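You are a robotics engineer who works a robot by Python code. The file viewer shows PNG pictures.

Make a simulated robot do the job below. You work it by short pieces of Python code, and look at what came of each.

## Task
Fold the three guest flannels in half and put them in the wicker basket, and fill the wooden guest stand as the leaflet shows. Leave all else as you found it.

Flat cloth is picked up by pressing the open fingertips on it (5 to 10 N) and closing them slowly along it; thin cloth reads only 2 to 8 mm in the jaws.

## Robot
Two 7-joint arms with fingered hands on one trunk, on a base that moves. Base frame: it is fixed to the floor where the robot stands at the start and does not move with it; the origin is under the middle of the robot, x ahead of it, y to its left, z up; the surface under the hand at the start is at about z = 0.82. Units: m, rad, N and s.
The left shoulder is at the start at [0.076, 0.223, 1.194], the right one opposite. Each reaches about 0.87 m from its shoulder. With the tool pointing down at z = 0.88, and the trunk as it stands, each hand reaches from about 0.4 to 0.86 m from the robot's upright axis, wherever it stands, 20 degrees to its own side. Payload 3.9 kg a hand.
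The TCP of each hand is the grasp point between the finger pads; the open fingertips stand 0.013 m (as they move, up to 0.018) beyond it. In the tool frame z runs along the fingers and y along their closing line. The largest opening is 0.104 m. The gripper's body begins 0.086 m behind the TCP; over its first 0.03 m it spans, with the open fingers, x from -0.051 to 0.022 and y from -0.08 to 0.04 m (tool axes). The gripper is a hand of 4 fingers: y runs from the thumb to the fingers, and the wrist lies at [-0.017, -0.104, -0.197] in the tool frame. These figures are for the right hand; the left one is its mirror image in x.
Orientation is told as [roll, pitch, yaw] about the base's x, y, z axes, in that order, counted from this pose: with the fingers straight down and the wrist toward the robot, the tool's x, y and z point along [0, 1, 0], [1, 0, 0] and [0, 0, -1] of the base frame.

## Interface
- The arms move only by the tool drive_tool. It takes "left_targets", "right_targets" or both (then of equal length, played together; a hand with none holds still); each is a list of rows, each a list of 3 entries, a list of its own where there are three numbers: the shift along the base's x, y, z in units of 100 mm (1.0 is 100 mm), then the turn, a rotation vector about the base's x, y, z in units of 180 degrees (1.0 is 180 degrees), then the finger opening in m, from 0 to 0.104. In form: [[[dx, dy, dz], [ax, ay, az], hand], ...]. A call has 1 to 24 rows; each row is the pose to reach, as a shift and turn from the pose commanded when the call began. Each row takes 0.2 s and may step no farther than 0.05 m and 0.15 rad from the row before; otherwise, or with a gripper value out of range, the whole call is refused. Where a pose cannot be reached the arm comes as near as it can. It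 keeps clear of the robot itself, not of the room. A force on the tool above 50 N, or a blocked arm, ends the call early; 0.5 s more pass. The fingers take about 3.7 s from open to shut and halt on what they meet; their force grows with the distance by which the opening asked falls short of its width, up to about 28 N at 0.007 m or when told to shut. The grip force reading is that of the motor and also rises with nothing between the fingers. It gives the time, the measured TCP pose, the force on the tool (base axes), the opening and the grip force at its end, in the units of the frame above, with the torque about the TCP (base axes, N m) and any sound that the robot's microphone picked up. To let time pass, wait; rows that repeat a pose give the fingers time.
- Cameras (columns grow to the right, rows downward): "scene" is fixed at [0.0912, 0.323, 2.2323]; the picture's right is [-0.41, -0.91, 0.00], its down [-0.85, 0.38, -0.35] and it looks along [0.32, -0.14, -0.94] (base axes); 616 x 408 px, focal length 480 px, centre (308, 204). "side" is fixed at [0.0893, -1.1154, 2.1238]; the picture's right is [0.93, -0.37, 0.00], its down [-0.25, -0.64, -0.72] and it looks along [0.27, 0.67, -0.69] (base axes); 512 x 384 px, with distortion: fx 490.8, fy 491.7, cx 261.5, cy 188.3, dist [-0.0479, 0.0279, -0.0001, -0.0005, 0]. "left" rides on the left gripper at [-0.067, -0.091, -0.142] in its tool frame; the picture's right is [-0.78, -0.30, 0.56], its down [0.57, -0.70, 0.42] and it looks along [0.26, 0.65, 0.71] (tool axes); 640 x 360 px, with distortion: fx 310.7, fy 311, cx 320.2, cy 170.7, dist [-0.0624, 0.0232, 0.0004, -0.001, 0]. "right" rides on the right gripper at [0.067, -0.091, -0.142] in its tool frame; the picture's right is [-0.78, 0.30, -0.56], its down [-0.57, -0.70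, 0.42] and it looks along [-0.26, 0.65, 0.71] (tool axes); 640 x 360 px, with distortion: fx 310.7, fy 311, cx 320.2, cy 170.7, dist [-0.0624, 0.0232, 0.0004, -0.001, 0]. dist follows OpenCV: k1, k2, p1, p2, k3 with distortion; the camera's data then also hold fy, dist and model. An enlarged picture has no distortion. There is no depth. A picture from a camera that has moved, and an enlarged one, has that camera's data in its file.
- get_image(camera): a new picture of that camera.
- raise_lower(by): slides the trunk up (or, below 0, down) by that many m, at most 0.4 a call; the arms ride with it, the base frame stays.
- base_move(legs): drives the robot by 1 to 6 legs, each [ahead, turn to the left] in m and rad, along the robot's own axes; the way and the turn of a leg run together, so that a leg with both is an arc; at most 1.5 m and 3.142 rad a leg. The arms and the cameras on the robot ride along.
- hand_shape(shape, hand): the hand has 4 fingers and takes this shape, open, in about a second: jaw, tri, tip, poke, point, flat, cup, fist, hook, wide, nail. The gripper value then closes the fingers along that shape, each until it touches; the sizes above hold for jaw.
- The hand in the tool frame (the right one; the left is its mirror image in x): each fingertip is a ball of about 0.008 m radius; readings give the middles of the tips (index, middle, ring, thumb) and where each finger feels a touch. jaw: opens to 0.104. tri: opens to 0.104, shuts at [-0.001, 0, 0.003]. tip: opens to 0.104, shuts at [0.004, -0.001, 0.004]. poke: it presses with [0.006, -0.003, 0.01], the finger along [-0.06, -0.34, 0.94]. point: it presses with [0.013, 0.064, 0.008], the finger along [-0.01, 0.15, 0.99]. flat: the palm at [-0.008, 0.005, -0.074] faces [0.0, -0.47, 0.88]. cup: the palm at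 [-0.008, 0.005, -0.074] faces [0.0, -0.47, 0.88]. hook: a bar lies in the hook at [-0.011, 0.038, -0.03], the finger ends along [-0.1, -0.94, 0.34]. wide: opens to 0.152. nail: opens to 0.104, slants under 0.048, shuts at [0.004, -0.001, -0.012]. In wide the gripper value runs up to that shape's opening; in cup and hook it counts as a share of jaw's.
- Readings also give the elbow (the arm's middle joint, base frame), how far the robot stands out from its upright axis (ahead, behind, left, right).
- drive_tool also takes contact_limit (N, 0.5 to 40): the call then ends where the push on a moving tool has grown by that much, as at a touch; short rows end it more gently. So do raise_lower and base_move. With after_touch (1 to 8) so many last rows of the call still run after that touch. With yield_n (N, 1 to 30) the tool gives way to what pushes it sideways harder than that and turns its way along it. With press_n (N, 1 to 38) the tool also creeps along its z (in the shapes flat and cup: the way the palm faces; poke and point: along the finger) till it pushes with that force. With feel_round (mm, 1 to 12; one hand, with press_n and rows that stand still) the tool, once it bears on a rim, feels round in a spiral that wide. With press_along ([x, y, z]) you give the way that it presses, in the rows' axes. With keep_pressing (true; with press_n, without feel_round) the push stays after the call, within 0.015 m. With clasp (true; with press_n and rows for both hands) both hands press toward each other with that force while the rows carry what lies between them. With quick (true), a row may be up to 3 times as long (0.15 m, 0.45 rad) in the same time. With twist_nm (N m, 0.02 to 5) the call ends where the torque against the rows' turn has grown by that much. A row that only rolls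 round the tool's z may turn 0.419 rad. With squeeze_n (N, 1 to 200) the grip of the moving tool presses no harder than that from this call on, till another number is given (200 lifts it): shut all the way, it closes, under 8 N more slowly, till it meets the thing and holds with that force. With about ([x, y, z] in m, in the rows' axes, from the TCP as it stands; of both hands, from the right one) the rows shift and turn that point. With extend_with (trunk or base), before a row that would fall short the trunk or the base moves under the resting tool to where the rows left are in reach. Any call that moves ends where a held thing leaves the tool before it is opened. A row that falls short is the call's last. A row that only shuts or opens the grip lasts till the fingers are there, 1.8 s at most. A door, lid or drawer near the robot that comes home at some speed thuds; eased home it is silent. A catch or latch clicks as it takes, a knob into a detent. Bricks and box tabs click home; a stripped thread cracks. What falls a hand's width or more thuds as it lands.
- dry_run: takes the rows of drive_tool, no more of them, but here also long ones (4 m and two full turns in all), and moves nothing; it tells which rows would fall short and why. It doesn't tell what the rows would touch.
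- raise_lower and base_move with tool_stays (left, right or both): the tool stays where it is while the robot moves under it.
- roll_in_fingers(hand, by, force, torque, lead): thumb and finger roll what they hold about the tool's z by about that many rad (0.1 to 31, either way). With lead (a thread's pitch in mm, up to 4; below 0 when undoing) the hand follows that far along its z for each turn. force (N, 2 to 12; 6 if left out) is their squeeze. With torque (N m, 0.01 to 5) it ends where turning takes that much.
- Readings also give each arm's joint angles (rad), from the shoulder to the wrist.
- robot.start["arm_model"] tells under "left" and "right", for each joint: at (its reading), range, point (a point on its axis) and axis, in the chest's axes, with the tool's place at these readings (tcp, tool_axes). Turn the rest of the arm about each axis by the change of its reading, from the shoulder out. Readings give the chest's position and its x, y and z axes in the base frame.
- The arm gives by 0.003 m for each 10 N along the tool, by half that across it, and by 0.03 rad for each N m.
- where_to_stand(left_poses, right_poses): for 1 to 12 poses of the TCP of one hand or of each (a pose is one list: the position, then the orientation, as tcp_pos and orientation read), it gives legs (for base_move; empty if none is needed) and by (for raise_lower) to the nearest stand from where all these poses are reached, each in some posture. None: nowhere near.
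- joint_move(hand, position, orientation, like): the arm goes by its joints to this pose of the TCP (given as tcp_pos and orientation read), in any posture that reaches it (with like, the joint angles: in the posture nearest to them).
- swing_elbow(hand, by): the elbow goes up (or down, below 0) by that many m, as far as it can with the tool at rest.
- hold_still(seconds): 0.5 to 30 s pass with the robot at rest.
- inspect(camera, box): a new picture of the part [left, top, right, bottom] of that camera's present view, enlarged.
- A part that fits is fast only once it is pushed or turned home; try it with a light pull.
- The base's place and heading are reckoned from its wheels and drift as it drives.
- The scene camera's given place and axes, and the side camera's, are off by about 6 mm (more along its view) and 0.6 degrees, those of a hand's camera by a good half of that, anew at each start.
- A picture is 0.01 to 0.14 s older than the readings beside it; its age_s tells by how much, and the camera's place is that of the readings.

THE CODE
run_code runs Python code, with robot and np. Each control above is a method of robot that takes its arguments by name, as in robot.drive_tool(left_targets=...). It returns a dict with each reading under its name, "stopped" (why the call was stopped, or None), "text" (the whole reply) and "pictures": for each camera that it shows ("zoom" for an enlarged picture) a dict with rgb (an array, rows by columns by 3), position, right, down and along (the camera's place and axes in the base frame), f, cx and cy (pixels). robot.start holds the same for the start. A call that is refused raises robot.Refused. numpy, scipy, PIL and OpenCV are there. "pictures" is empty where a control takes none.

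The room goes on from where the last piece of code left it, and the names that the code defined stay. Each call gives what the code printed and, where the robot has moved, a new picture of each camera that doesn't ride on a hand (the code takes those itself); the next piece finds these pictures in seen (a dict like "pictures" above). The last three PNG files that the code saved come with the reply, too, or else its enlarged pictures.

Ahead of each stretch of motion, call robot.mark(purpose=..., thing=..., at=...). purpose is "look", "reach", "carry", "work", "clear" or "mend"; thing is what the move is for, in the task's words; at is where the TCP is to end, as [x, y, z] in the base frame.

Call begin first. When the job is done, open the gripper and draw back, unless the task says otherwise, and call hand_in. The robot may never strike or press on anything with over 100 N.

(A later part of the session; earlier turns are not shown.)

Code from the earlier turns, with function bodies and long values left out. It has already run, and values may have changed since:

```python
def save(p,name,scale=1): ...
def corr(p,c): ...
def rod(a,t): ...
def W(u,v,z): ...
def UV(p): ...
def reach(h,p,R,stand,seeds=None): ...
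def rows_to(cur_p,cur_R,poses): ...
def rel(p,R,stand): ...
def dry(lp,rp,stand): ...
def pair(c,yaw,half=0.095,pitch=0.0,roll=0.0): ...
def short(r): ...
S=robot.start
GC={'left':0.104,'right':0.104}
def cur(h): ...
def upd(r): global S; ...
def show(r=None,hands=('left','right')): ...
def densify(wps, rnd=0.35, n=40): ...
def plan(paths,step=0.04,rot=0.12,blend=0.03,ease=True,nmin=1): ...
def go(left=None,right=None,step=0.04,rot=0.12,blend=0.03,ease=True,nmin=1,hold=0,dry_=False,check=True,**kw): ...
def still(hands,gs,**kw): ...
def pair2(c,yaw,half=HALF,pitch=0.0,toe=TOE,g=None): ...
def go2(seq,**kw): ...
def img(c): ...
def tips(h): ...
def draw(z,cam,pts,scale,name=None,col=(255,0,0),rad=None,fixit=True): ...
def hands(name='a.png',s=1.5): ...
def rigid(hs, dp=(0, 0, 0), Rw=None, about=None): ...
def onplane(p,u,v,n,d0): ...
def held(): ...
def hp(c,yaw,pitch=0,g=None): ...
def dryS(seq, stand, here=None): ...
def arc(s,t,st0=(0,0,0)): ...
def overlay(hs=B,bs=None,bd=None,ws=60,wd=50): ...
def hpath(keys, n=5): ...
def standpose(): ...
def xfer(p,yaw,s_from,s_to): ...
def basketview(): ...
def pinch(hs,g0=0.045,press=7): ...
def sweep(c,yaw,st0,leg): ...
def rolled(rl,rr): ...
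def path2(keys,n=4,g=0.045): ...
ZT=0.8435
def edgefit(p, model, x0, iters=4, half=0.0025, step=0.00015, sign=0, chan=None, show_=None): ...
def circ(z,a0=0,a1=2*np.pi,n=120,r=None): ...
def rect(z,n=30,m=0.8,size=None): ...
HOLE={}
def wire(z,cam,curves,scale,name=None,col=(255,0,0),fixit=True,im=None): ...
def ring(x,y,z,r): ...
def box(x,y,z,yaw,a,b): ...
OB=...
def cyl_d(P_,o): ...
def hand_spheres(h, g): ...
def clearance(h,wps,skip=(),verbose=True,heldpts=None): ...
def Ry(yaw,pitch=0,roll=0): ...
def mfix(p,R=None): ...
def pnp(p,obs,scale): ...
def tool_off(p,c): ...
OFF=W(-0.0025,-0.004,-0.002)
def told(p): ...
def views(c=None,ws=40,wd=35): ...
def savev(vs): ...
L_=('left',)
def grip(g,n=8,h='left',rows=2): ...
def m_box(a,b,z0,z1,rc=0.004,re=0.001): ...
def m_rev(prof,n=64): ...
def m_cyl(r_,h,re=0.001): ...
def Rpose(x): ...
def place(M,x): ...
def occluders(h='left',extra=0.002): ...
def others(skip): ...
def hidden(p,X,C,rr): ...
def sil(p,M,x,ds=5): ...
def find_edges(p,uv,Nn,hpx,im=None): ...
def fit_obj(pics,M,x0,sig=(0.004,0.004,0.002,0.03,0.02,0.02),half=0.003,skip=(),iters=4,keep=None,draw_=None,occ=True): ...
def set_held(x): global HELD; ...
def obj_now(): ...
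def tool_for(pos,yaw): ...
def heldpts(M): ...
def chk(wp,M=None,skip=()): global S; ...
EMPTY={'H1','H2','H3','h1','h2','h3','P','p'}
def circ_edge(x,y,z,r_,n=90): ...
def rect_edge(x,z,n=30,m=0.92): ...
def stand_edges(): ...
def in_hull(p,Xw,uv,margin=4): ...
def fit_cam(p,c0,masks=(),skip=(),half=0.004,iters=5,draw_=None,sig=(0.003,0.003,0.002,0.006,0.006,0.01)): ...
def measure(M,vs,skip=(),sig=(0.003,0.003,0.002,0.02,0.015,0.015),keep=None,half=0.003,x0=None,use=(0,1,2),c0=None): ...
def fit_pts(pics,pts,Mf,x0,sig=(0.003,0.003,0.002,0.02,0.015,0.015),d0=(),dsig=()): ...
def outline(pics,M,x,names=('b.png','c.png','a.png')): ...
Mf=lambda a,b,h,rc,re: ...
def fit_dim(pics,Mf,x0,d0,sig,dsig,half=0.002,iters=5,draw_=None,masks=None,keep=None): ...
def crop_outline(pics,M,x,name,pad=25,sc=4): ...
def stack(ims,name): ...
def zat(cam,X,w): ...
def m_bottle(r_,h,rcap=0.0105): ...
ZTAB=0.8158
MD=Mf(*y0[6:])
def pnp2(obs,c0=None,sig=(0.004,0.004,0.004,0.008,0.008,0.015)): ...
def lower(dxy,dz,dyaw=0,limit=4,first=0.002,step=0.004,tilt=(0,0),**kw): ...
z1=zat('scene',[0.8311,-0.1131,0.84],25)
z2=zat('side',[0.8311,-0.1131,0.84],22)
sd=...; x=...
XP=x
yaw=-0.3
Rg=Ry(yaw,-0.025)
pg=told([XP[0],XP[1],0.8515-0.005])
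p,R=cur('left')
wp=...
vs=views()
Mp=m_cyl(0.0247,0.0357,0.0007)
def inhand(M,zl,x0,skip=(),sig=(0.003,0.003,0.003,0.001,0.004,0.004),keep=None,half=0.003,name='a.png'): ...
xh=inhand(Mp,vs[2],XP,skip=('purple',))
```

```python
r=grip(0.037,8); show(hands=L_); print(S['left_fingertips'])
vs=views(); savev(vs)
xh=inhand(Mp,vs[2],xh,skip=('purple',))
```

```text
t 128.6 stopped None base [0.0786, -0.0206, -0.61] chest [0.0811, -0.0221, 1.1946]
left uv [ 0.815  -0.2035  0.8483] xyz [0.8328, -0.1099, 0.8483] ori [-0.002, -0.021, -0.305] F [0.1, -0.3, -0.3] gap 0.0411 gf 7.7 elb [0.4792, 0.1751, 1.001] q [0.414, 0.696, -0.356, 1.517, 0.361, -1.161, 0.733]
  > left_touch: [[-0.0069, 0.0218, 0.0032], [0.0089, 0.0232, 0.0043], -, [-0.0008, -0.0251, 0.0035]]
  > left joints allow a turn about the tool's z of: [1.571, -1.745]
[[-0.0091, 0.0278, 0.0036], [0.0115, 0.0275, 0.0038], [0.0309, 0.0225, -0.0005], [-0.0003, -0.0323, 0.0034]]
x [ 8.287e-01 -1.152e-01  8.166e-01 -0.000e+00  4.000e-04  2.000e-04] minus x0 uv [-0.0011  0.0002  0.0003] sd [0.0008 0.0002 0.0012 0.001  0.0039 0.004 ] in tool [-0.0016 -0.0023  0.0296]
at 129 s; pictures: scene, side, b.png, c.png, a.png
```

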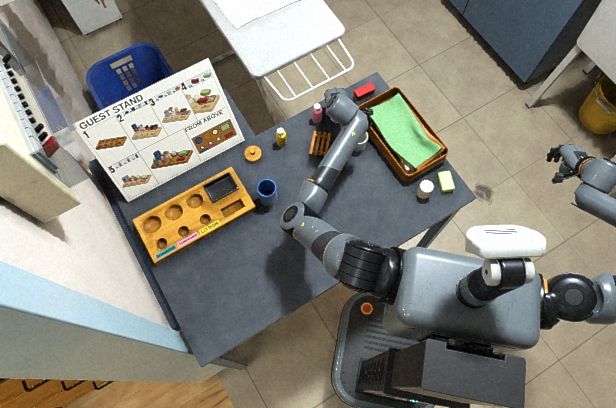

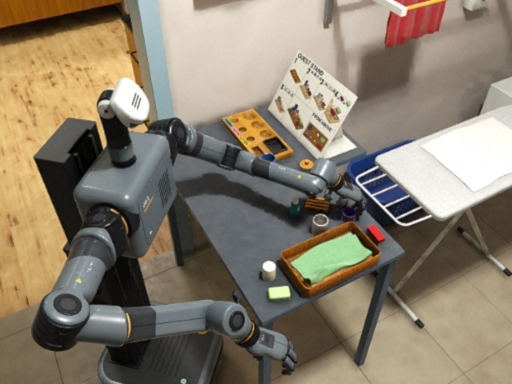

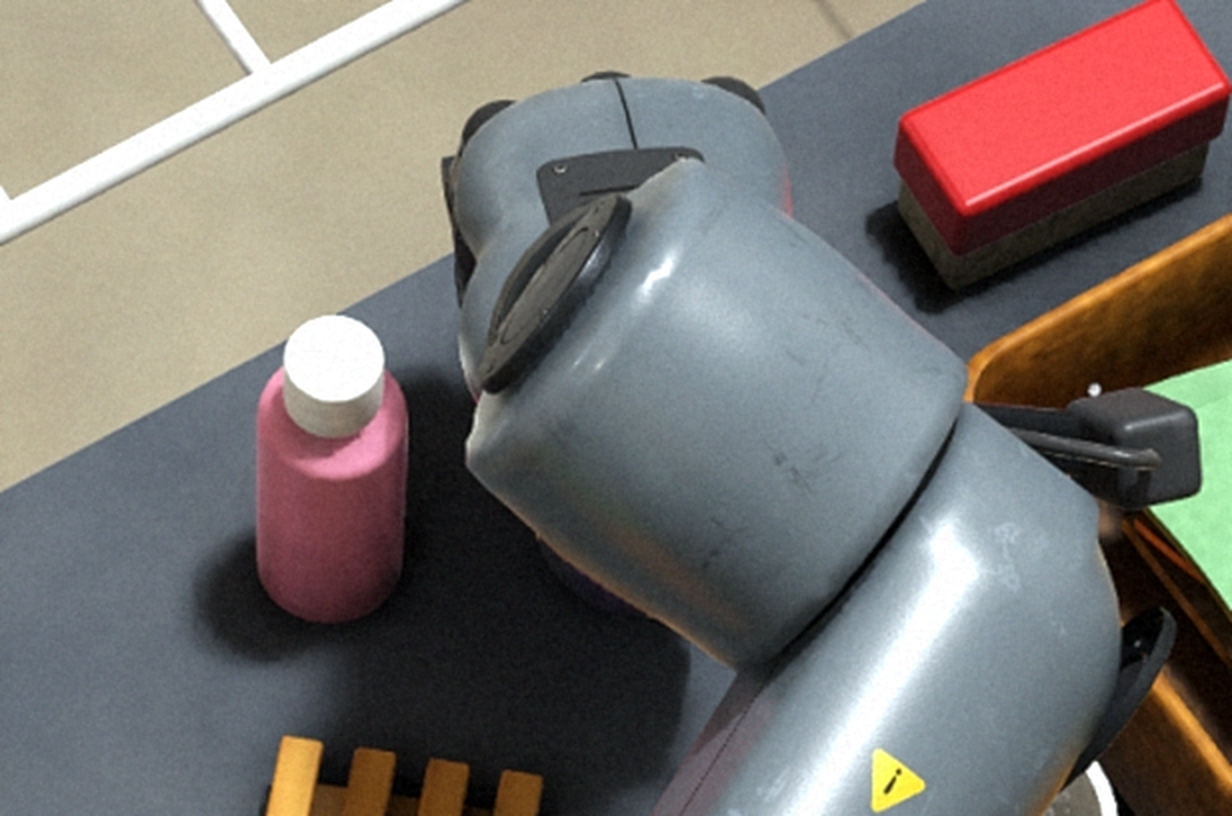

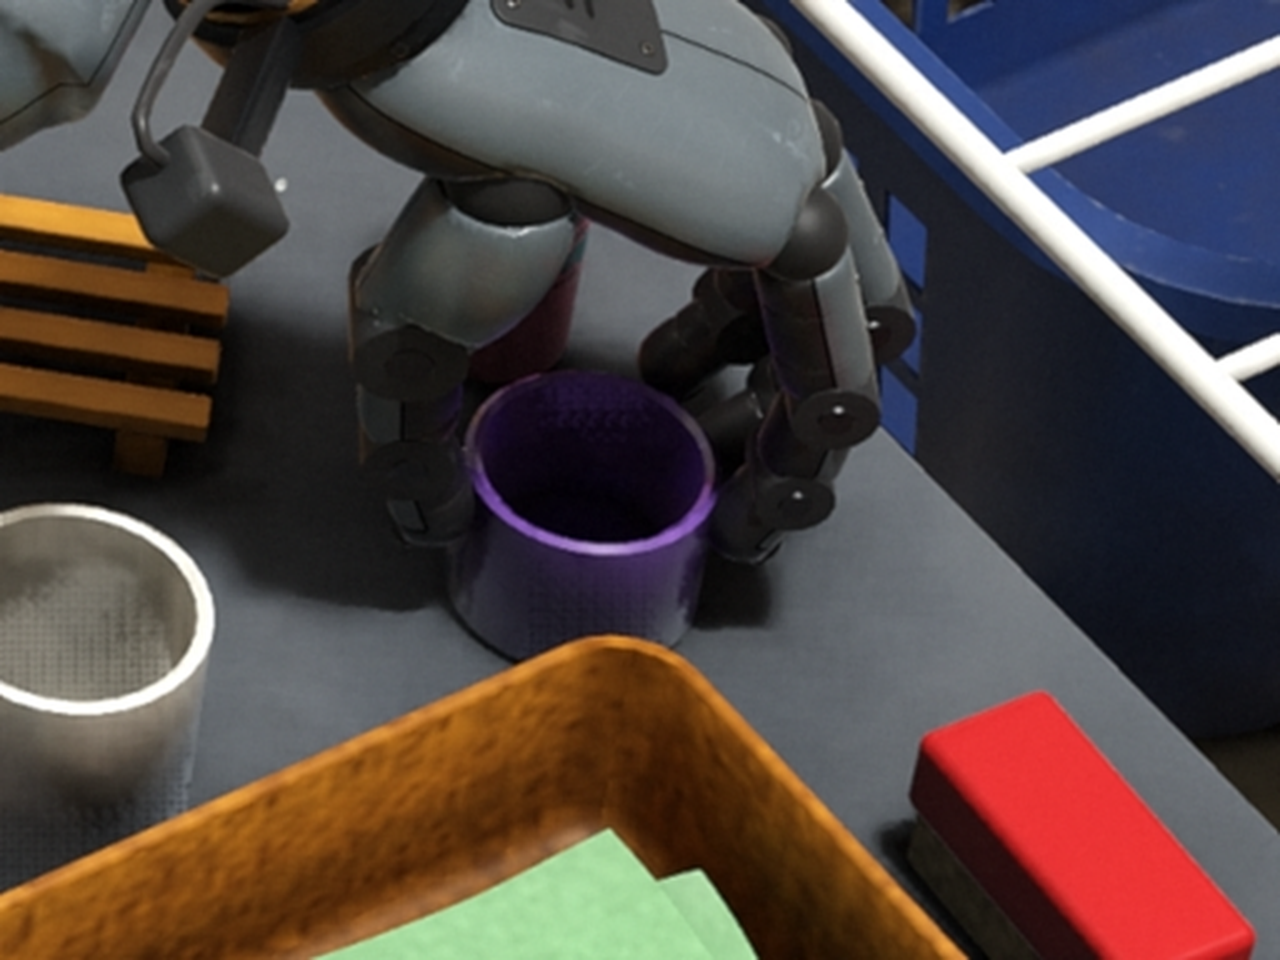

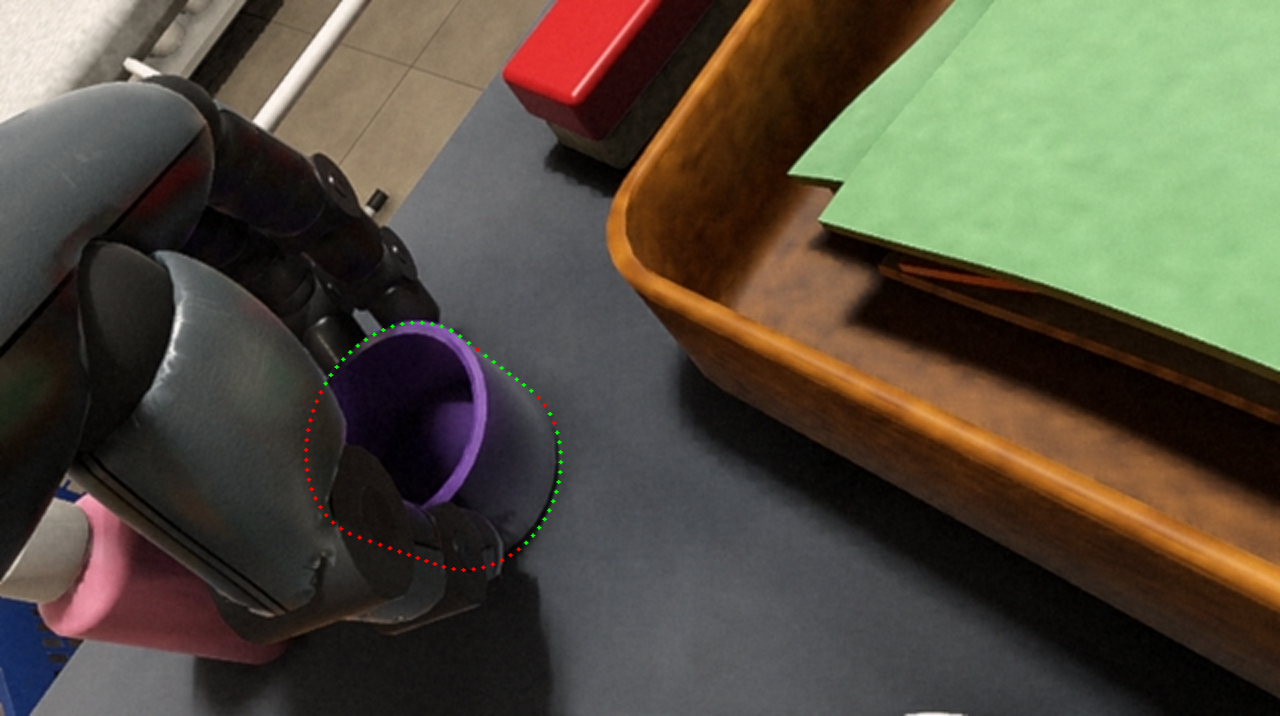

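```python
p,R=cur('left'); HELD=(np.array([0.0,-0.0018,0.0298]),R.T@rod([0,0,1],-0.305))
OFF=W(-0.0017,-0.003,-0.0025)
print(obj_now())
del OB['purple']
OB['dish']=[0.7343,0.3386,0.05,0.854]
def carry_wps(pos,yaw,zc=0.955,via=(),up=0.06):
    p,R=cur('left'); pt,Rt=tool_for(pos,yaw); R_=Rt
    return [(np.array([p[0],p[1],max(p[2]+0.03,zc-0.025)]),R),*via,(pt+[0,0,up],Rt),(pt,Rt)]
H=HOLE['H3']; pt,Rt=tool_for([H[0],H[1],ZT+0.006],0.15); print(pt)
wp=[(p+[0,0,0.085],R),(np.array([0.80,-0.06,0.965]),Ry(-0.25,-0.02)),(np.array([0.745,0.30,0.96]),Ry(0.1,-0.02)),(pt+[0,0,0.045],Rt),(pt,Rt)]
chk(wp,Mp)
```

```text
[ 0.83031297 -0.11277751  0.81596883 -0.305      -0.          0.        ]
[0.73000889 0.43166752 0.88183117]
left {'hand-pink': 0.023, 'held-pink': 0.024, 'held-dish': 0.015, 'ikerr': 0.0} elbow [0.283 0.348 1.011] q [-0.51  0.7   0.81  1.73  0.77 -1.13  0.17]
at 129 s; pictures: none, as the robot has not moved
```

```python
robot.mark(purpose='carry',thing='purple candle cup',at=[float(pt[0]),float(pt[1]),float(pt[2]-0.024)])
r=go(left=wp,step=0.04,blend=0.025); show(hands=L_); print(S['left_fingertips'])
PLACED=[place(MD,np.array([HOLE['P'][0],HOLE['P'][1],0.8258,HOLE['P'][2],0,0]))]
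vs=views(obj_now()[:3]+[0,0,0.01],ws=32,wd=28)
x,pics,c=measure(Mp,vs,sig=(0.003,0.003,0.002,0.001,0.015,0.015),skip=('dish',))
print('to hole uv',UV(np.r_[H[:2]-x[:2],0]))
```

```text
t 132.9 stopped None base [0.0786, -0.0206, -0.61] chest [0.0811, -0.0216, 1.1942]
left uv [0.7746 0.3467 0.8811] xyz [0.7304, 0.4322, 0.8811] ori [-0.005, -0.025, 0.147] F [0.3, 0.1, -1.0] gap 0.0408 gf 8.3 elb [0.2861, 0.3469, 1.0101] q [-0.496, 0.702, 0.826, 1.723, 0.777, -1.14, 0.15]
  > left_touch: [[-0.0077, 0.0221, 0.0045], [0.0095, 0.0227, 0.0034], -, [-0.001, -0.0248, 0.003]]
  > left joints allow a turn about the tool's z of: [1.745, -2.793]
[[-0.0091, 0.0278, 0.0036], [0.0115, 0.0275, 0.0038], [0.0309, 0.0209, 0.0001], [-0.0003, -0.0323, 0.0034]]
cam [-0.1 -4.1 -2. ] [-0.14 -0.06  0.46] (94, 0.07) tool off [-0.001  -0.0037 -0.0021]
obj [ 0.7304  0.4268  0.8481  0.1469 -0.0089 -0.0084] minus expected uv [ 0.0022 -0.0021 -0.0006] [ 0.     -0.0066 -0.004 ] sd [0.0003 0.0003 0.0003 0.001  0.0108 0.0117]
to hole uv [-0.0028  0.0017  0.    ]
at 133 s; pictures: scene, side, b.png, c.png, a.png
```

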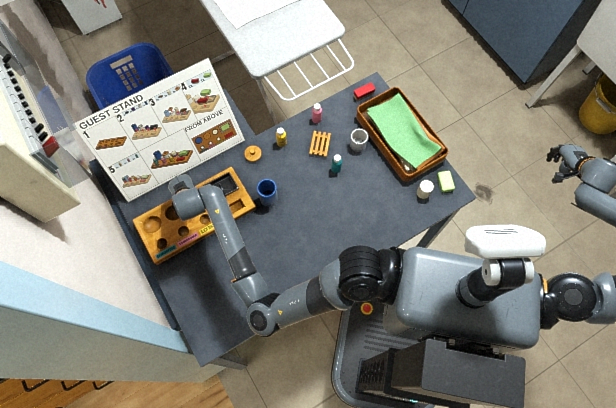

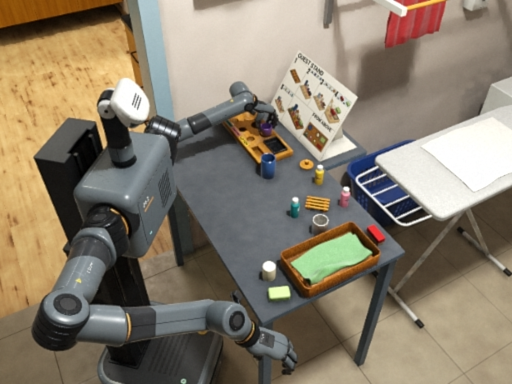

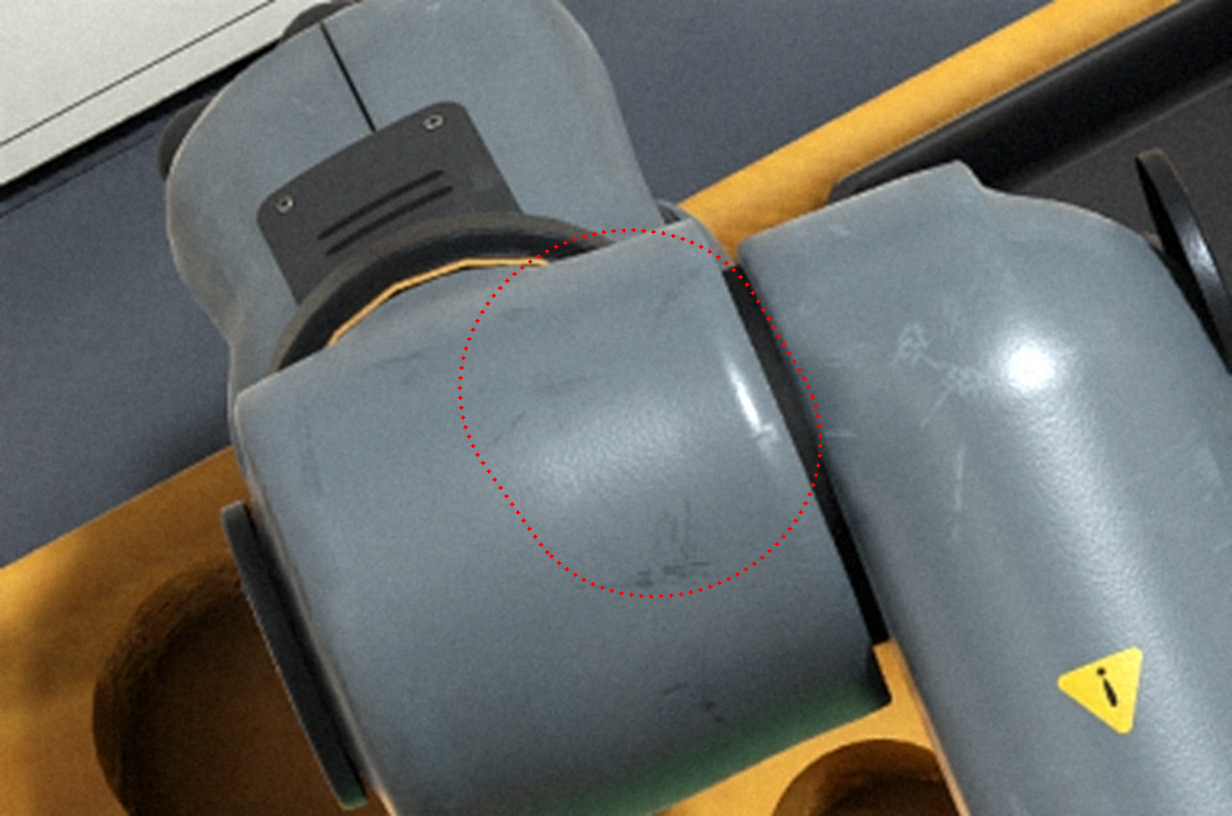

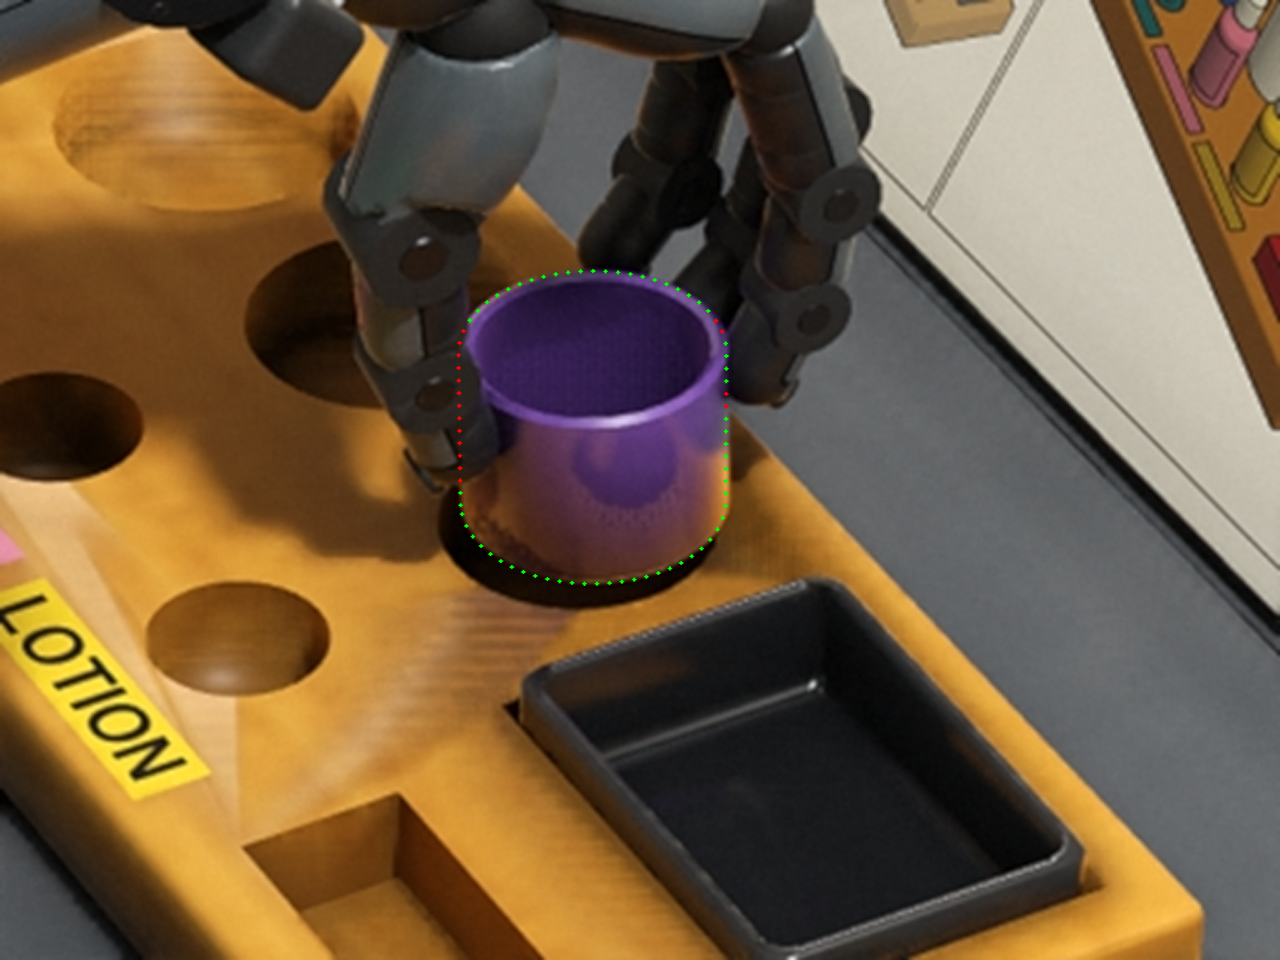

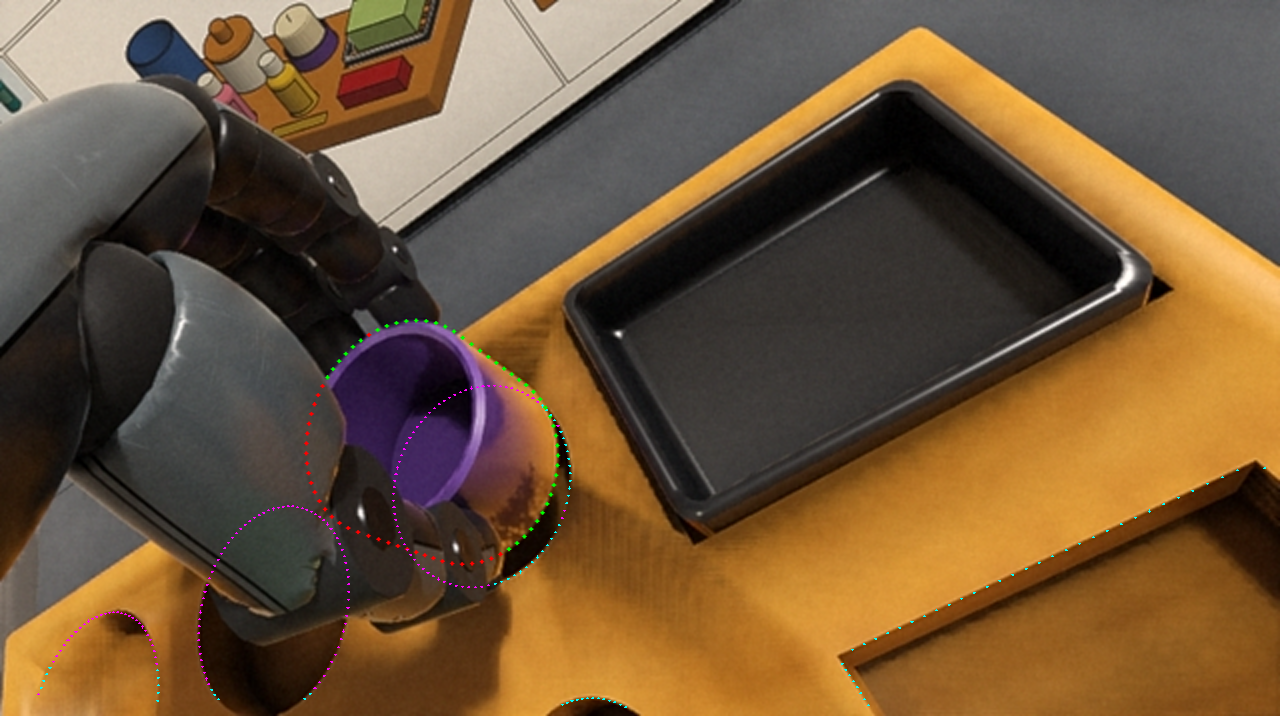

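```python
set_held(x)
d=H[:2]-x[:2]; p0=cur('left')[0].copy()
r=lower(d,0.026,limit=4,first=0.002,step=0.004)
print('moved uv',UV(cur('left')[0]-p0),'obj',obj_now().round(4))
vs=views(obj_now()[:3]+[0,0,0.025],ws=32,wd=28); save(vs[2],'a.png',2); save(vs[1],'c.png',2.5)
```

```text
went down 0.0214
t 135.2 stopped stopped in row 8 (left hand): the force on the tool changed by as much as was asked; the commanded pose now lies on the row's line, as far along as the tool got base [0.0786, -0.0206, -0.61] chest [0.0807, -0.0218, 1.1941]
left uv [0.7722 0.3484 0.8597] xyz [0.7278, 0.4336, 0.8597] ori [-0.005, -0.023, 0.147] F [0.5, 0.0, -0.2] gap 0.0408 gf 8.5 elb [0.283, 0.342, 1.005] q [-0.49, 0.677, 0.801, 1.693, 0.761, -1.096, 0.131]
  > left_touch: [[-0.0071, 0.0221, 0.0037], [0.0082, 0.0237, 0.0041], -, [-0.001, -0.0268, 0.0043]]
  > left joints allow a turn about the tool's z of: [1.571, -2.793]
  > stopped in row 8 (left hand): the force on the tool changed by as much as was asked; the commanded pose now lies on the row's line, as far along as the tool got
moved uv [-0.0024  0.0017 -0.0214] obj [ 0.7278  0.4282  0.8267  0.1469 -0.0092 -0.0064]
at 135 s; pictures: scene, side, a.png, c.png
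```

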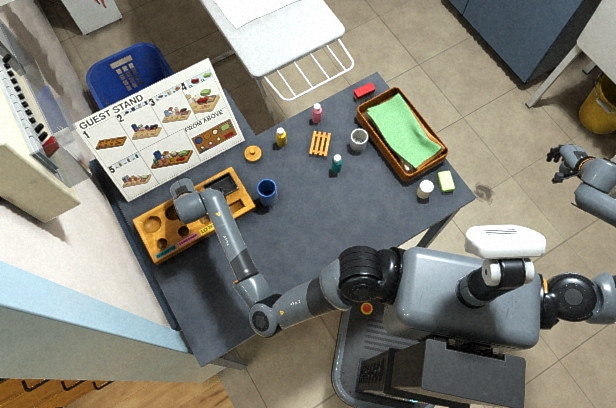

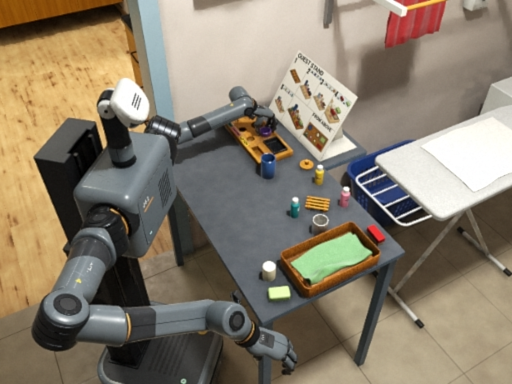

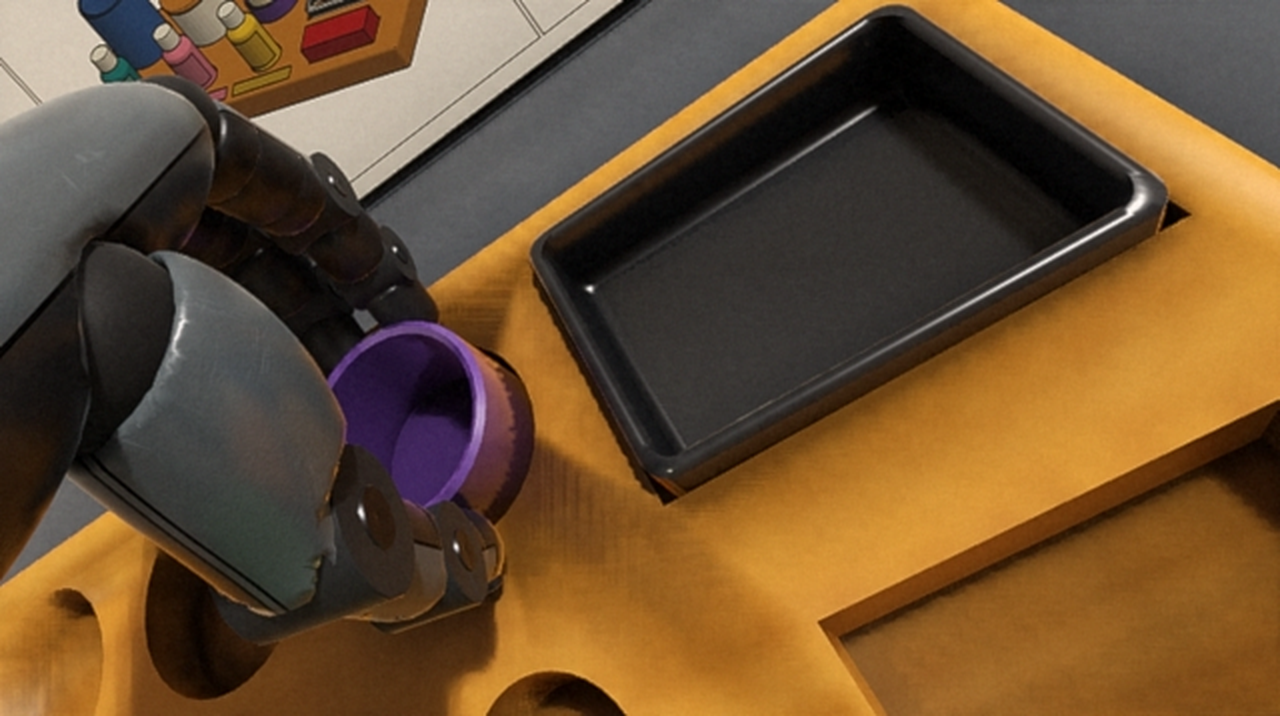

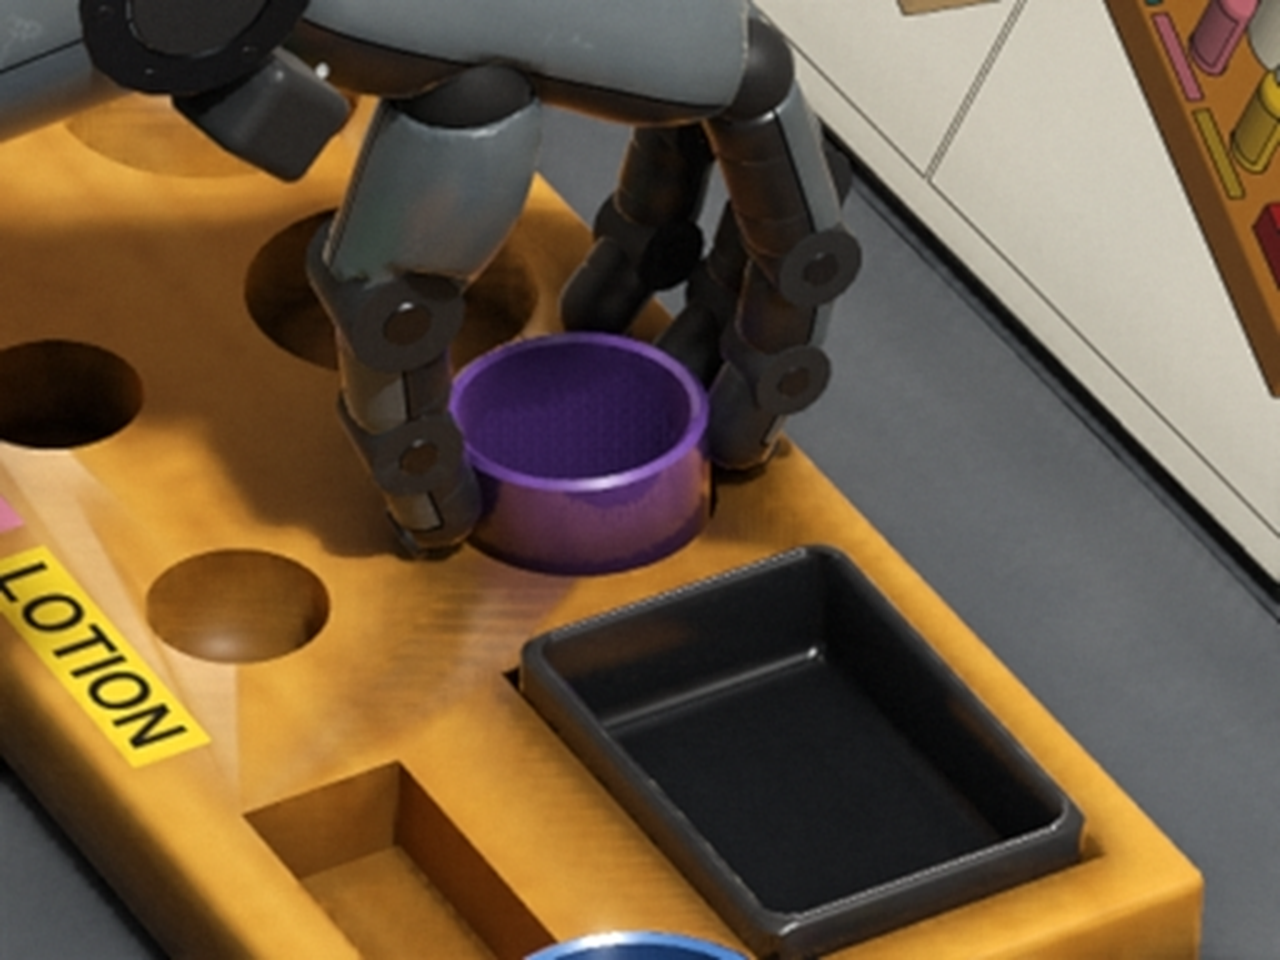

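```python
EMPTY.discard('H3'); OB['purple']=[HOLE['H3'][0],HOLE['H3'][1],0.025,0.8615]; PLACED.append(place(Mp,np.r_[HOLE['H3'][:2],0.8258,0,0,0]))
def find(name,M,x0,w=(25,22),half=0.002,sig=(0.003,0.003,0.001,0.001,0.001,0.001),keep=None):
    c=np.array(x0[:3])+[0,0,M[:,2].max()/2]; z1=zat('scene',c,w[0]); z2=zat('side',c,w[1])
    x,sd=fit_obj([z1,z2],M,x0,sig=sig,skip=(name,),half=half,keep=keep,draw_=['b.png','c.png']); print(name,x.round(4),sd.round(4)); return x,(z1,z2)
Mg=m_cyl(0.0268,0.060,0.0007)
XG,_=find('grey',Mg,[0.7063,-0.1291,ZTAB,0,0,0])
```

```text
grey [ 7.062e-01 -1.291e-01  8.160e-01 -0.000e+00  1.000e-04  1.000e-04] [0.0001 0.0001 0.0002 0.001  0.001  0.001 ]
at 135 s; pictures: b.png, c.png
```

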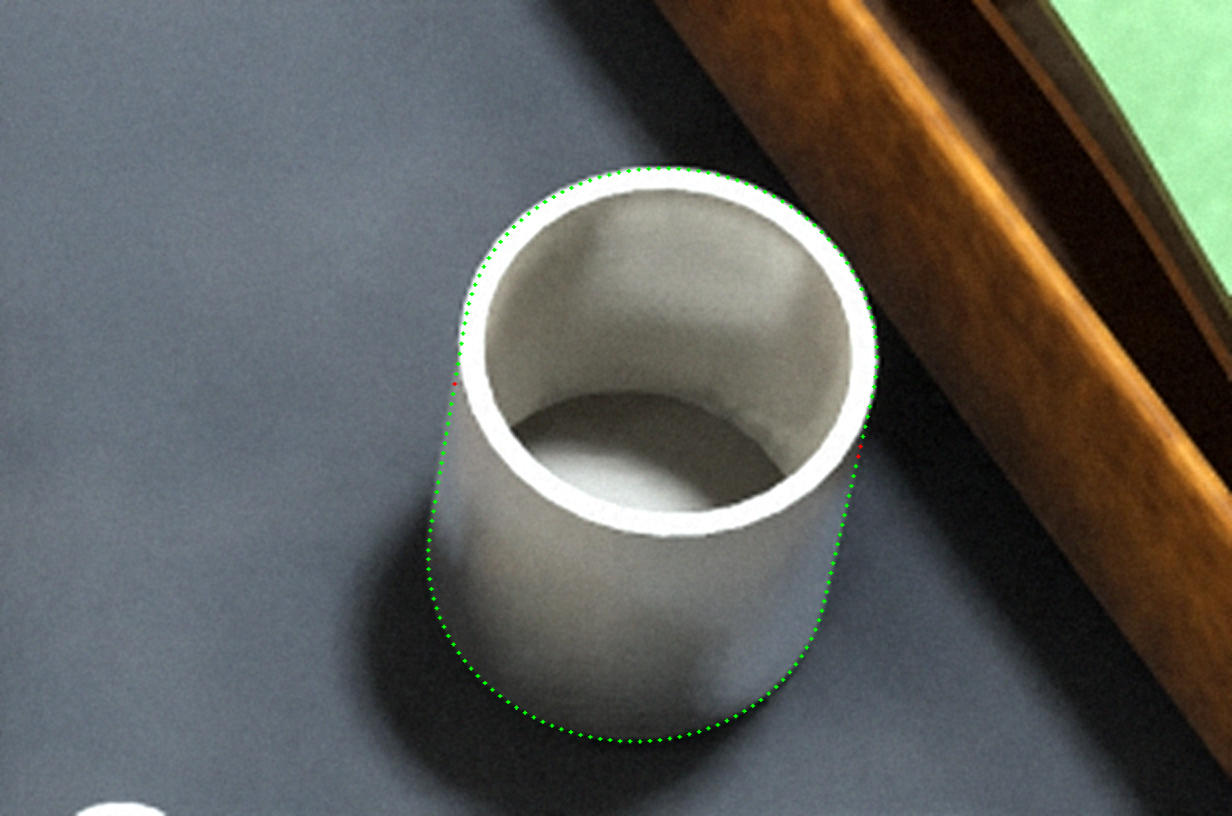

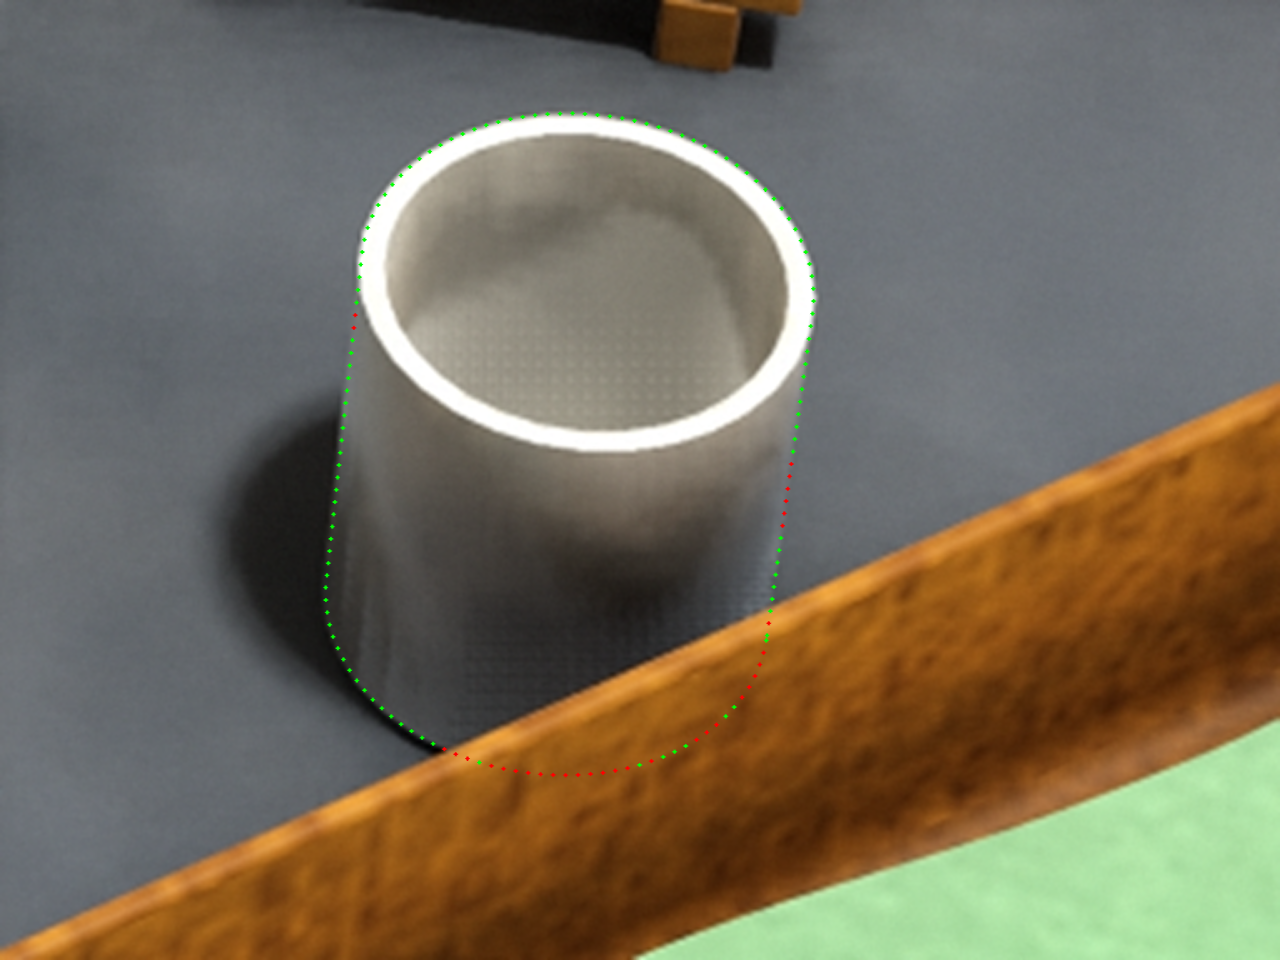

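```python
print('held purple in tool',HELD[0].round(4)); HP=HELD[0].copy()
def release(thing,g,zup=0.93):
    p,R=cur('left'); robot.mark(purpose='clear',thing=thing,at=[float(p[0]),float(p[1]),float(zup)])
    r=upd(robot.drive_tool(left_targets=[[[0,0,0],[0,0,0],float(g)]])); GC['left']=float(g); return r
OFFR=W(-0.001,-0.0028,-0.002)
yaw=-0.15; Rg=Ry(yaw,-0.025); pg=np.array([XG[0],XG[1],0.8758-0.011])-OFFR; p,R=cur('left')
wp=[(p+[0,0,0.05],R,0.066),(np.array([0.725,0.33,0.955]),Ry(0.1),0.078),(np.array([pg[0],pg[1]+0.06,0.955]),Ry(yaw),0.078),(pg+[0,0,0.06],Rg,0.078),(pg,Rg,0.078)]
res=chk(wp,skip=('purple',))
assert min(v for k,v in res.items() if k!='ikerr')>0.005
release('purple candle cup',0.058); show(hands=L_)
robot.mark(purpose='reach',thing='grey jar',at=[float(a) for a in pg])
r=go(left=wp,step=0.04,blend=0.025); show(hands=L_)
vs=views(); savev(vs)
xh=inhand(Mg,vs[2],XG,skip=('grey',))
```

```text
held purple in tool [-0.0022  0.0003  0.0305]
left {'hand-grey': 0.012, 'ikerr': 0.0} elbow [0.443 0.204 0.977] q [ 0.24  0.69 -0.48  1.95  0.14 -1.48  1.12]
t 136.7 stopped None base [0.0786, -0.0206, -0.61] chest [0.0808, -0.0217, 1.1941]
left uv [0.7722 0.3485 0.8596] xyz [0.7278, 0.4337, 0.8596] ori [-0.005, -0.023, 0.147] F [0.1, 0.3, 0.3] gap 0.0605 gf 0.2 elb [0.282, 0.342, 1.0041] q [-0.49, 0.675, 0.801, 1.693, 0.761, -1.094, 0.131]
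  > left_touch: [-, -, -, [-0.0038, -0.0455, 0.0132]]
  > left joints allow a turn about the tool's z of: [1.571, -2.793]
t 141.1 stopped None base [0.0786, -0.0206, -0.61] chest [0.0808, -0.0221, 1.1947]
left uv [ 0.6871 -0.2052  0.8668] xyz [0.7059, -0.1261, 0.8668] ori [0.005, -0.026, -0.149] F [0.3, 0.1, -0.2] gap 0.0799 gf 0.0 elb [0.443, 0.2059, 0.9789] q [0.241, 0.698, -0.469, 1.958, 0.14, -1.484, 1.112]
  > left joints allow a turn about the tool's z of: [4.189, -0.873]
x [ 7.089e-01 -1.299e-01  8.144e-01 -0.000e+00  6.000e-04  1.000e-04] minus x0 uv [ 0.0026 -0.0011 -0.0015] sd [0.0005 0.0002 0.0007 0.001  0.0036 0.004 ] in tool [-0.0002  0.0031  0.05  ]
at 141 s; pictures: scene, side, b.png, c.png, a.png
```

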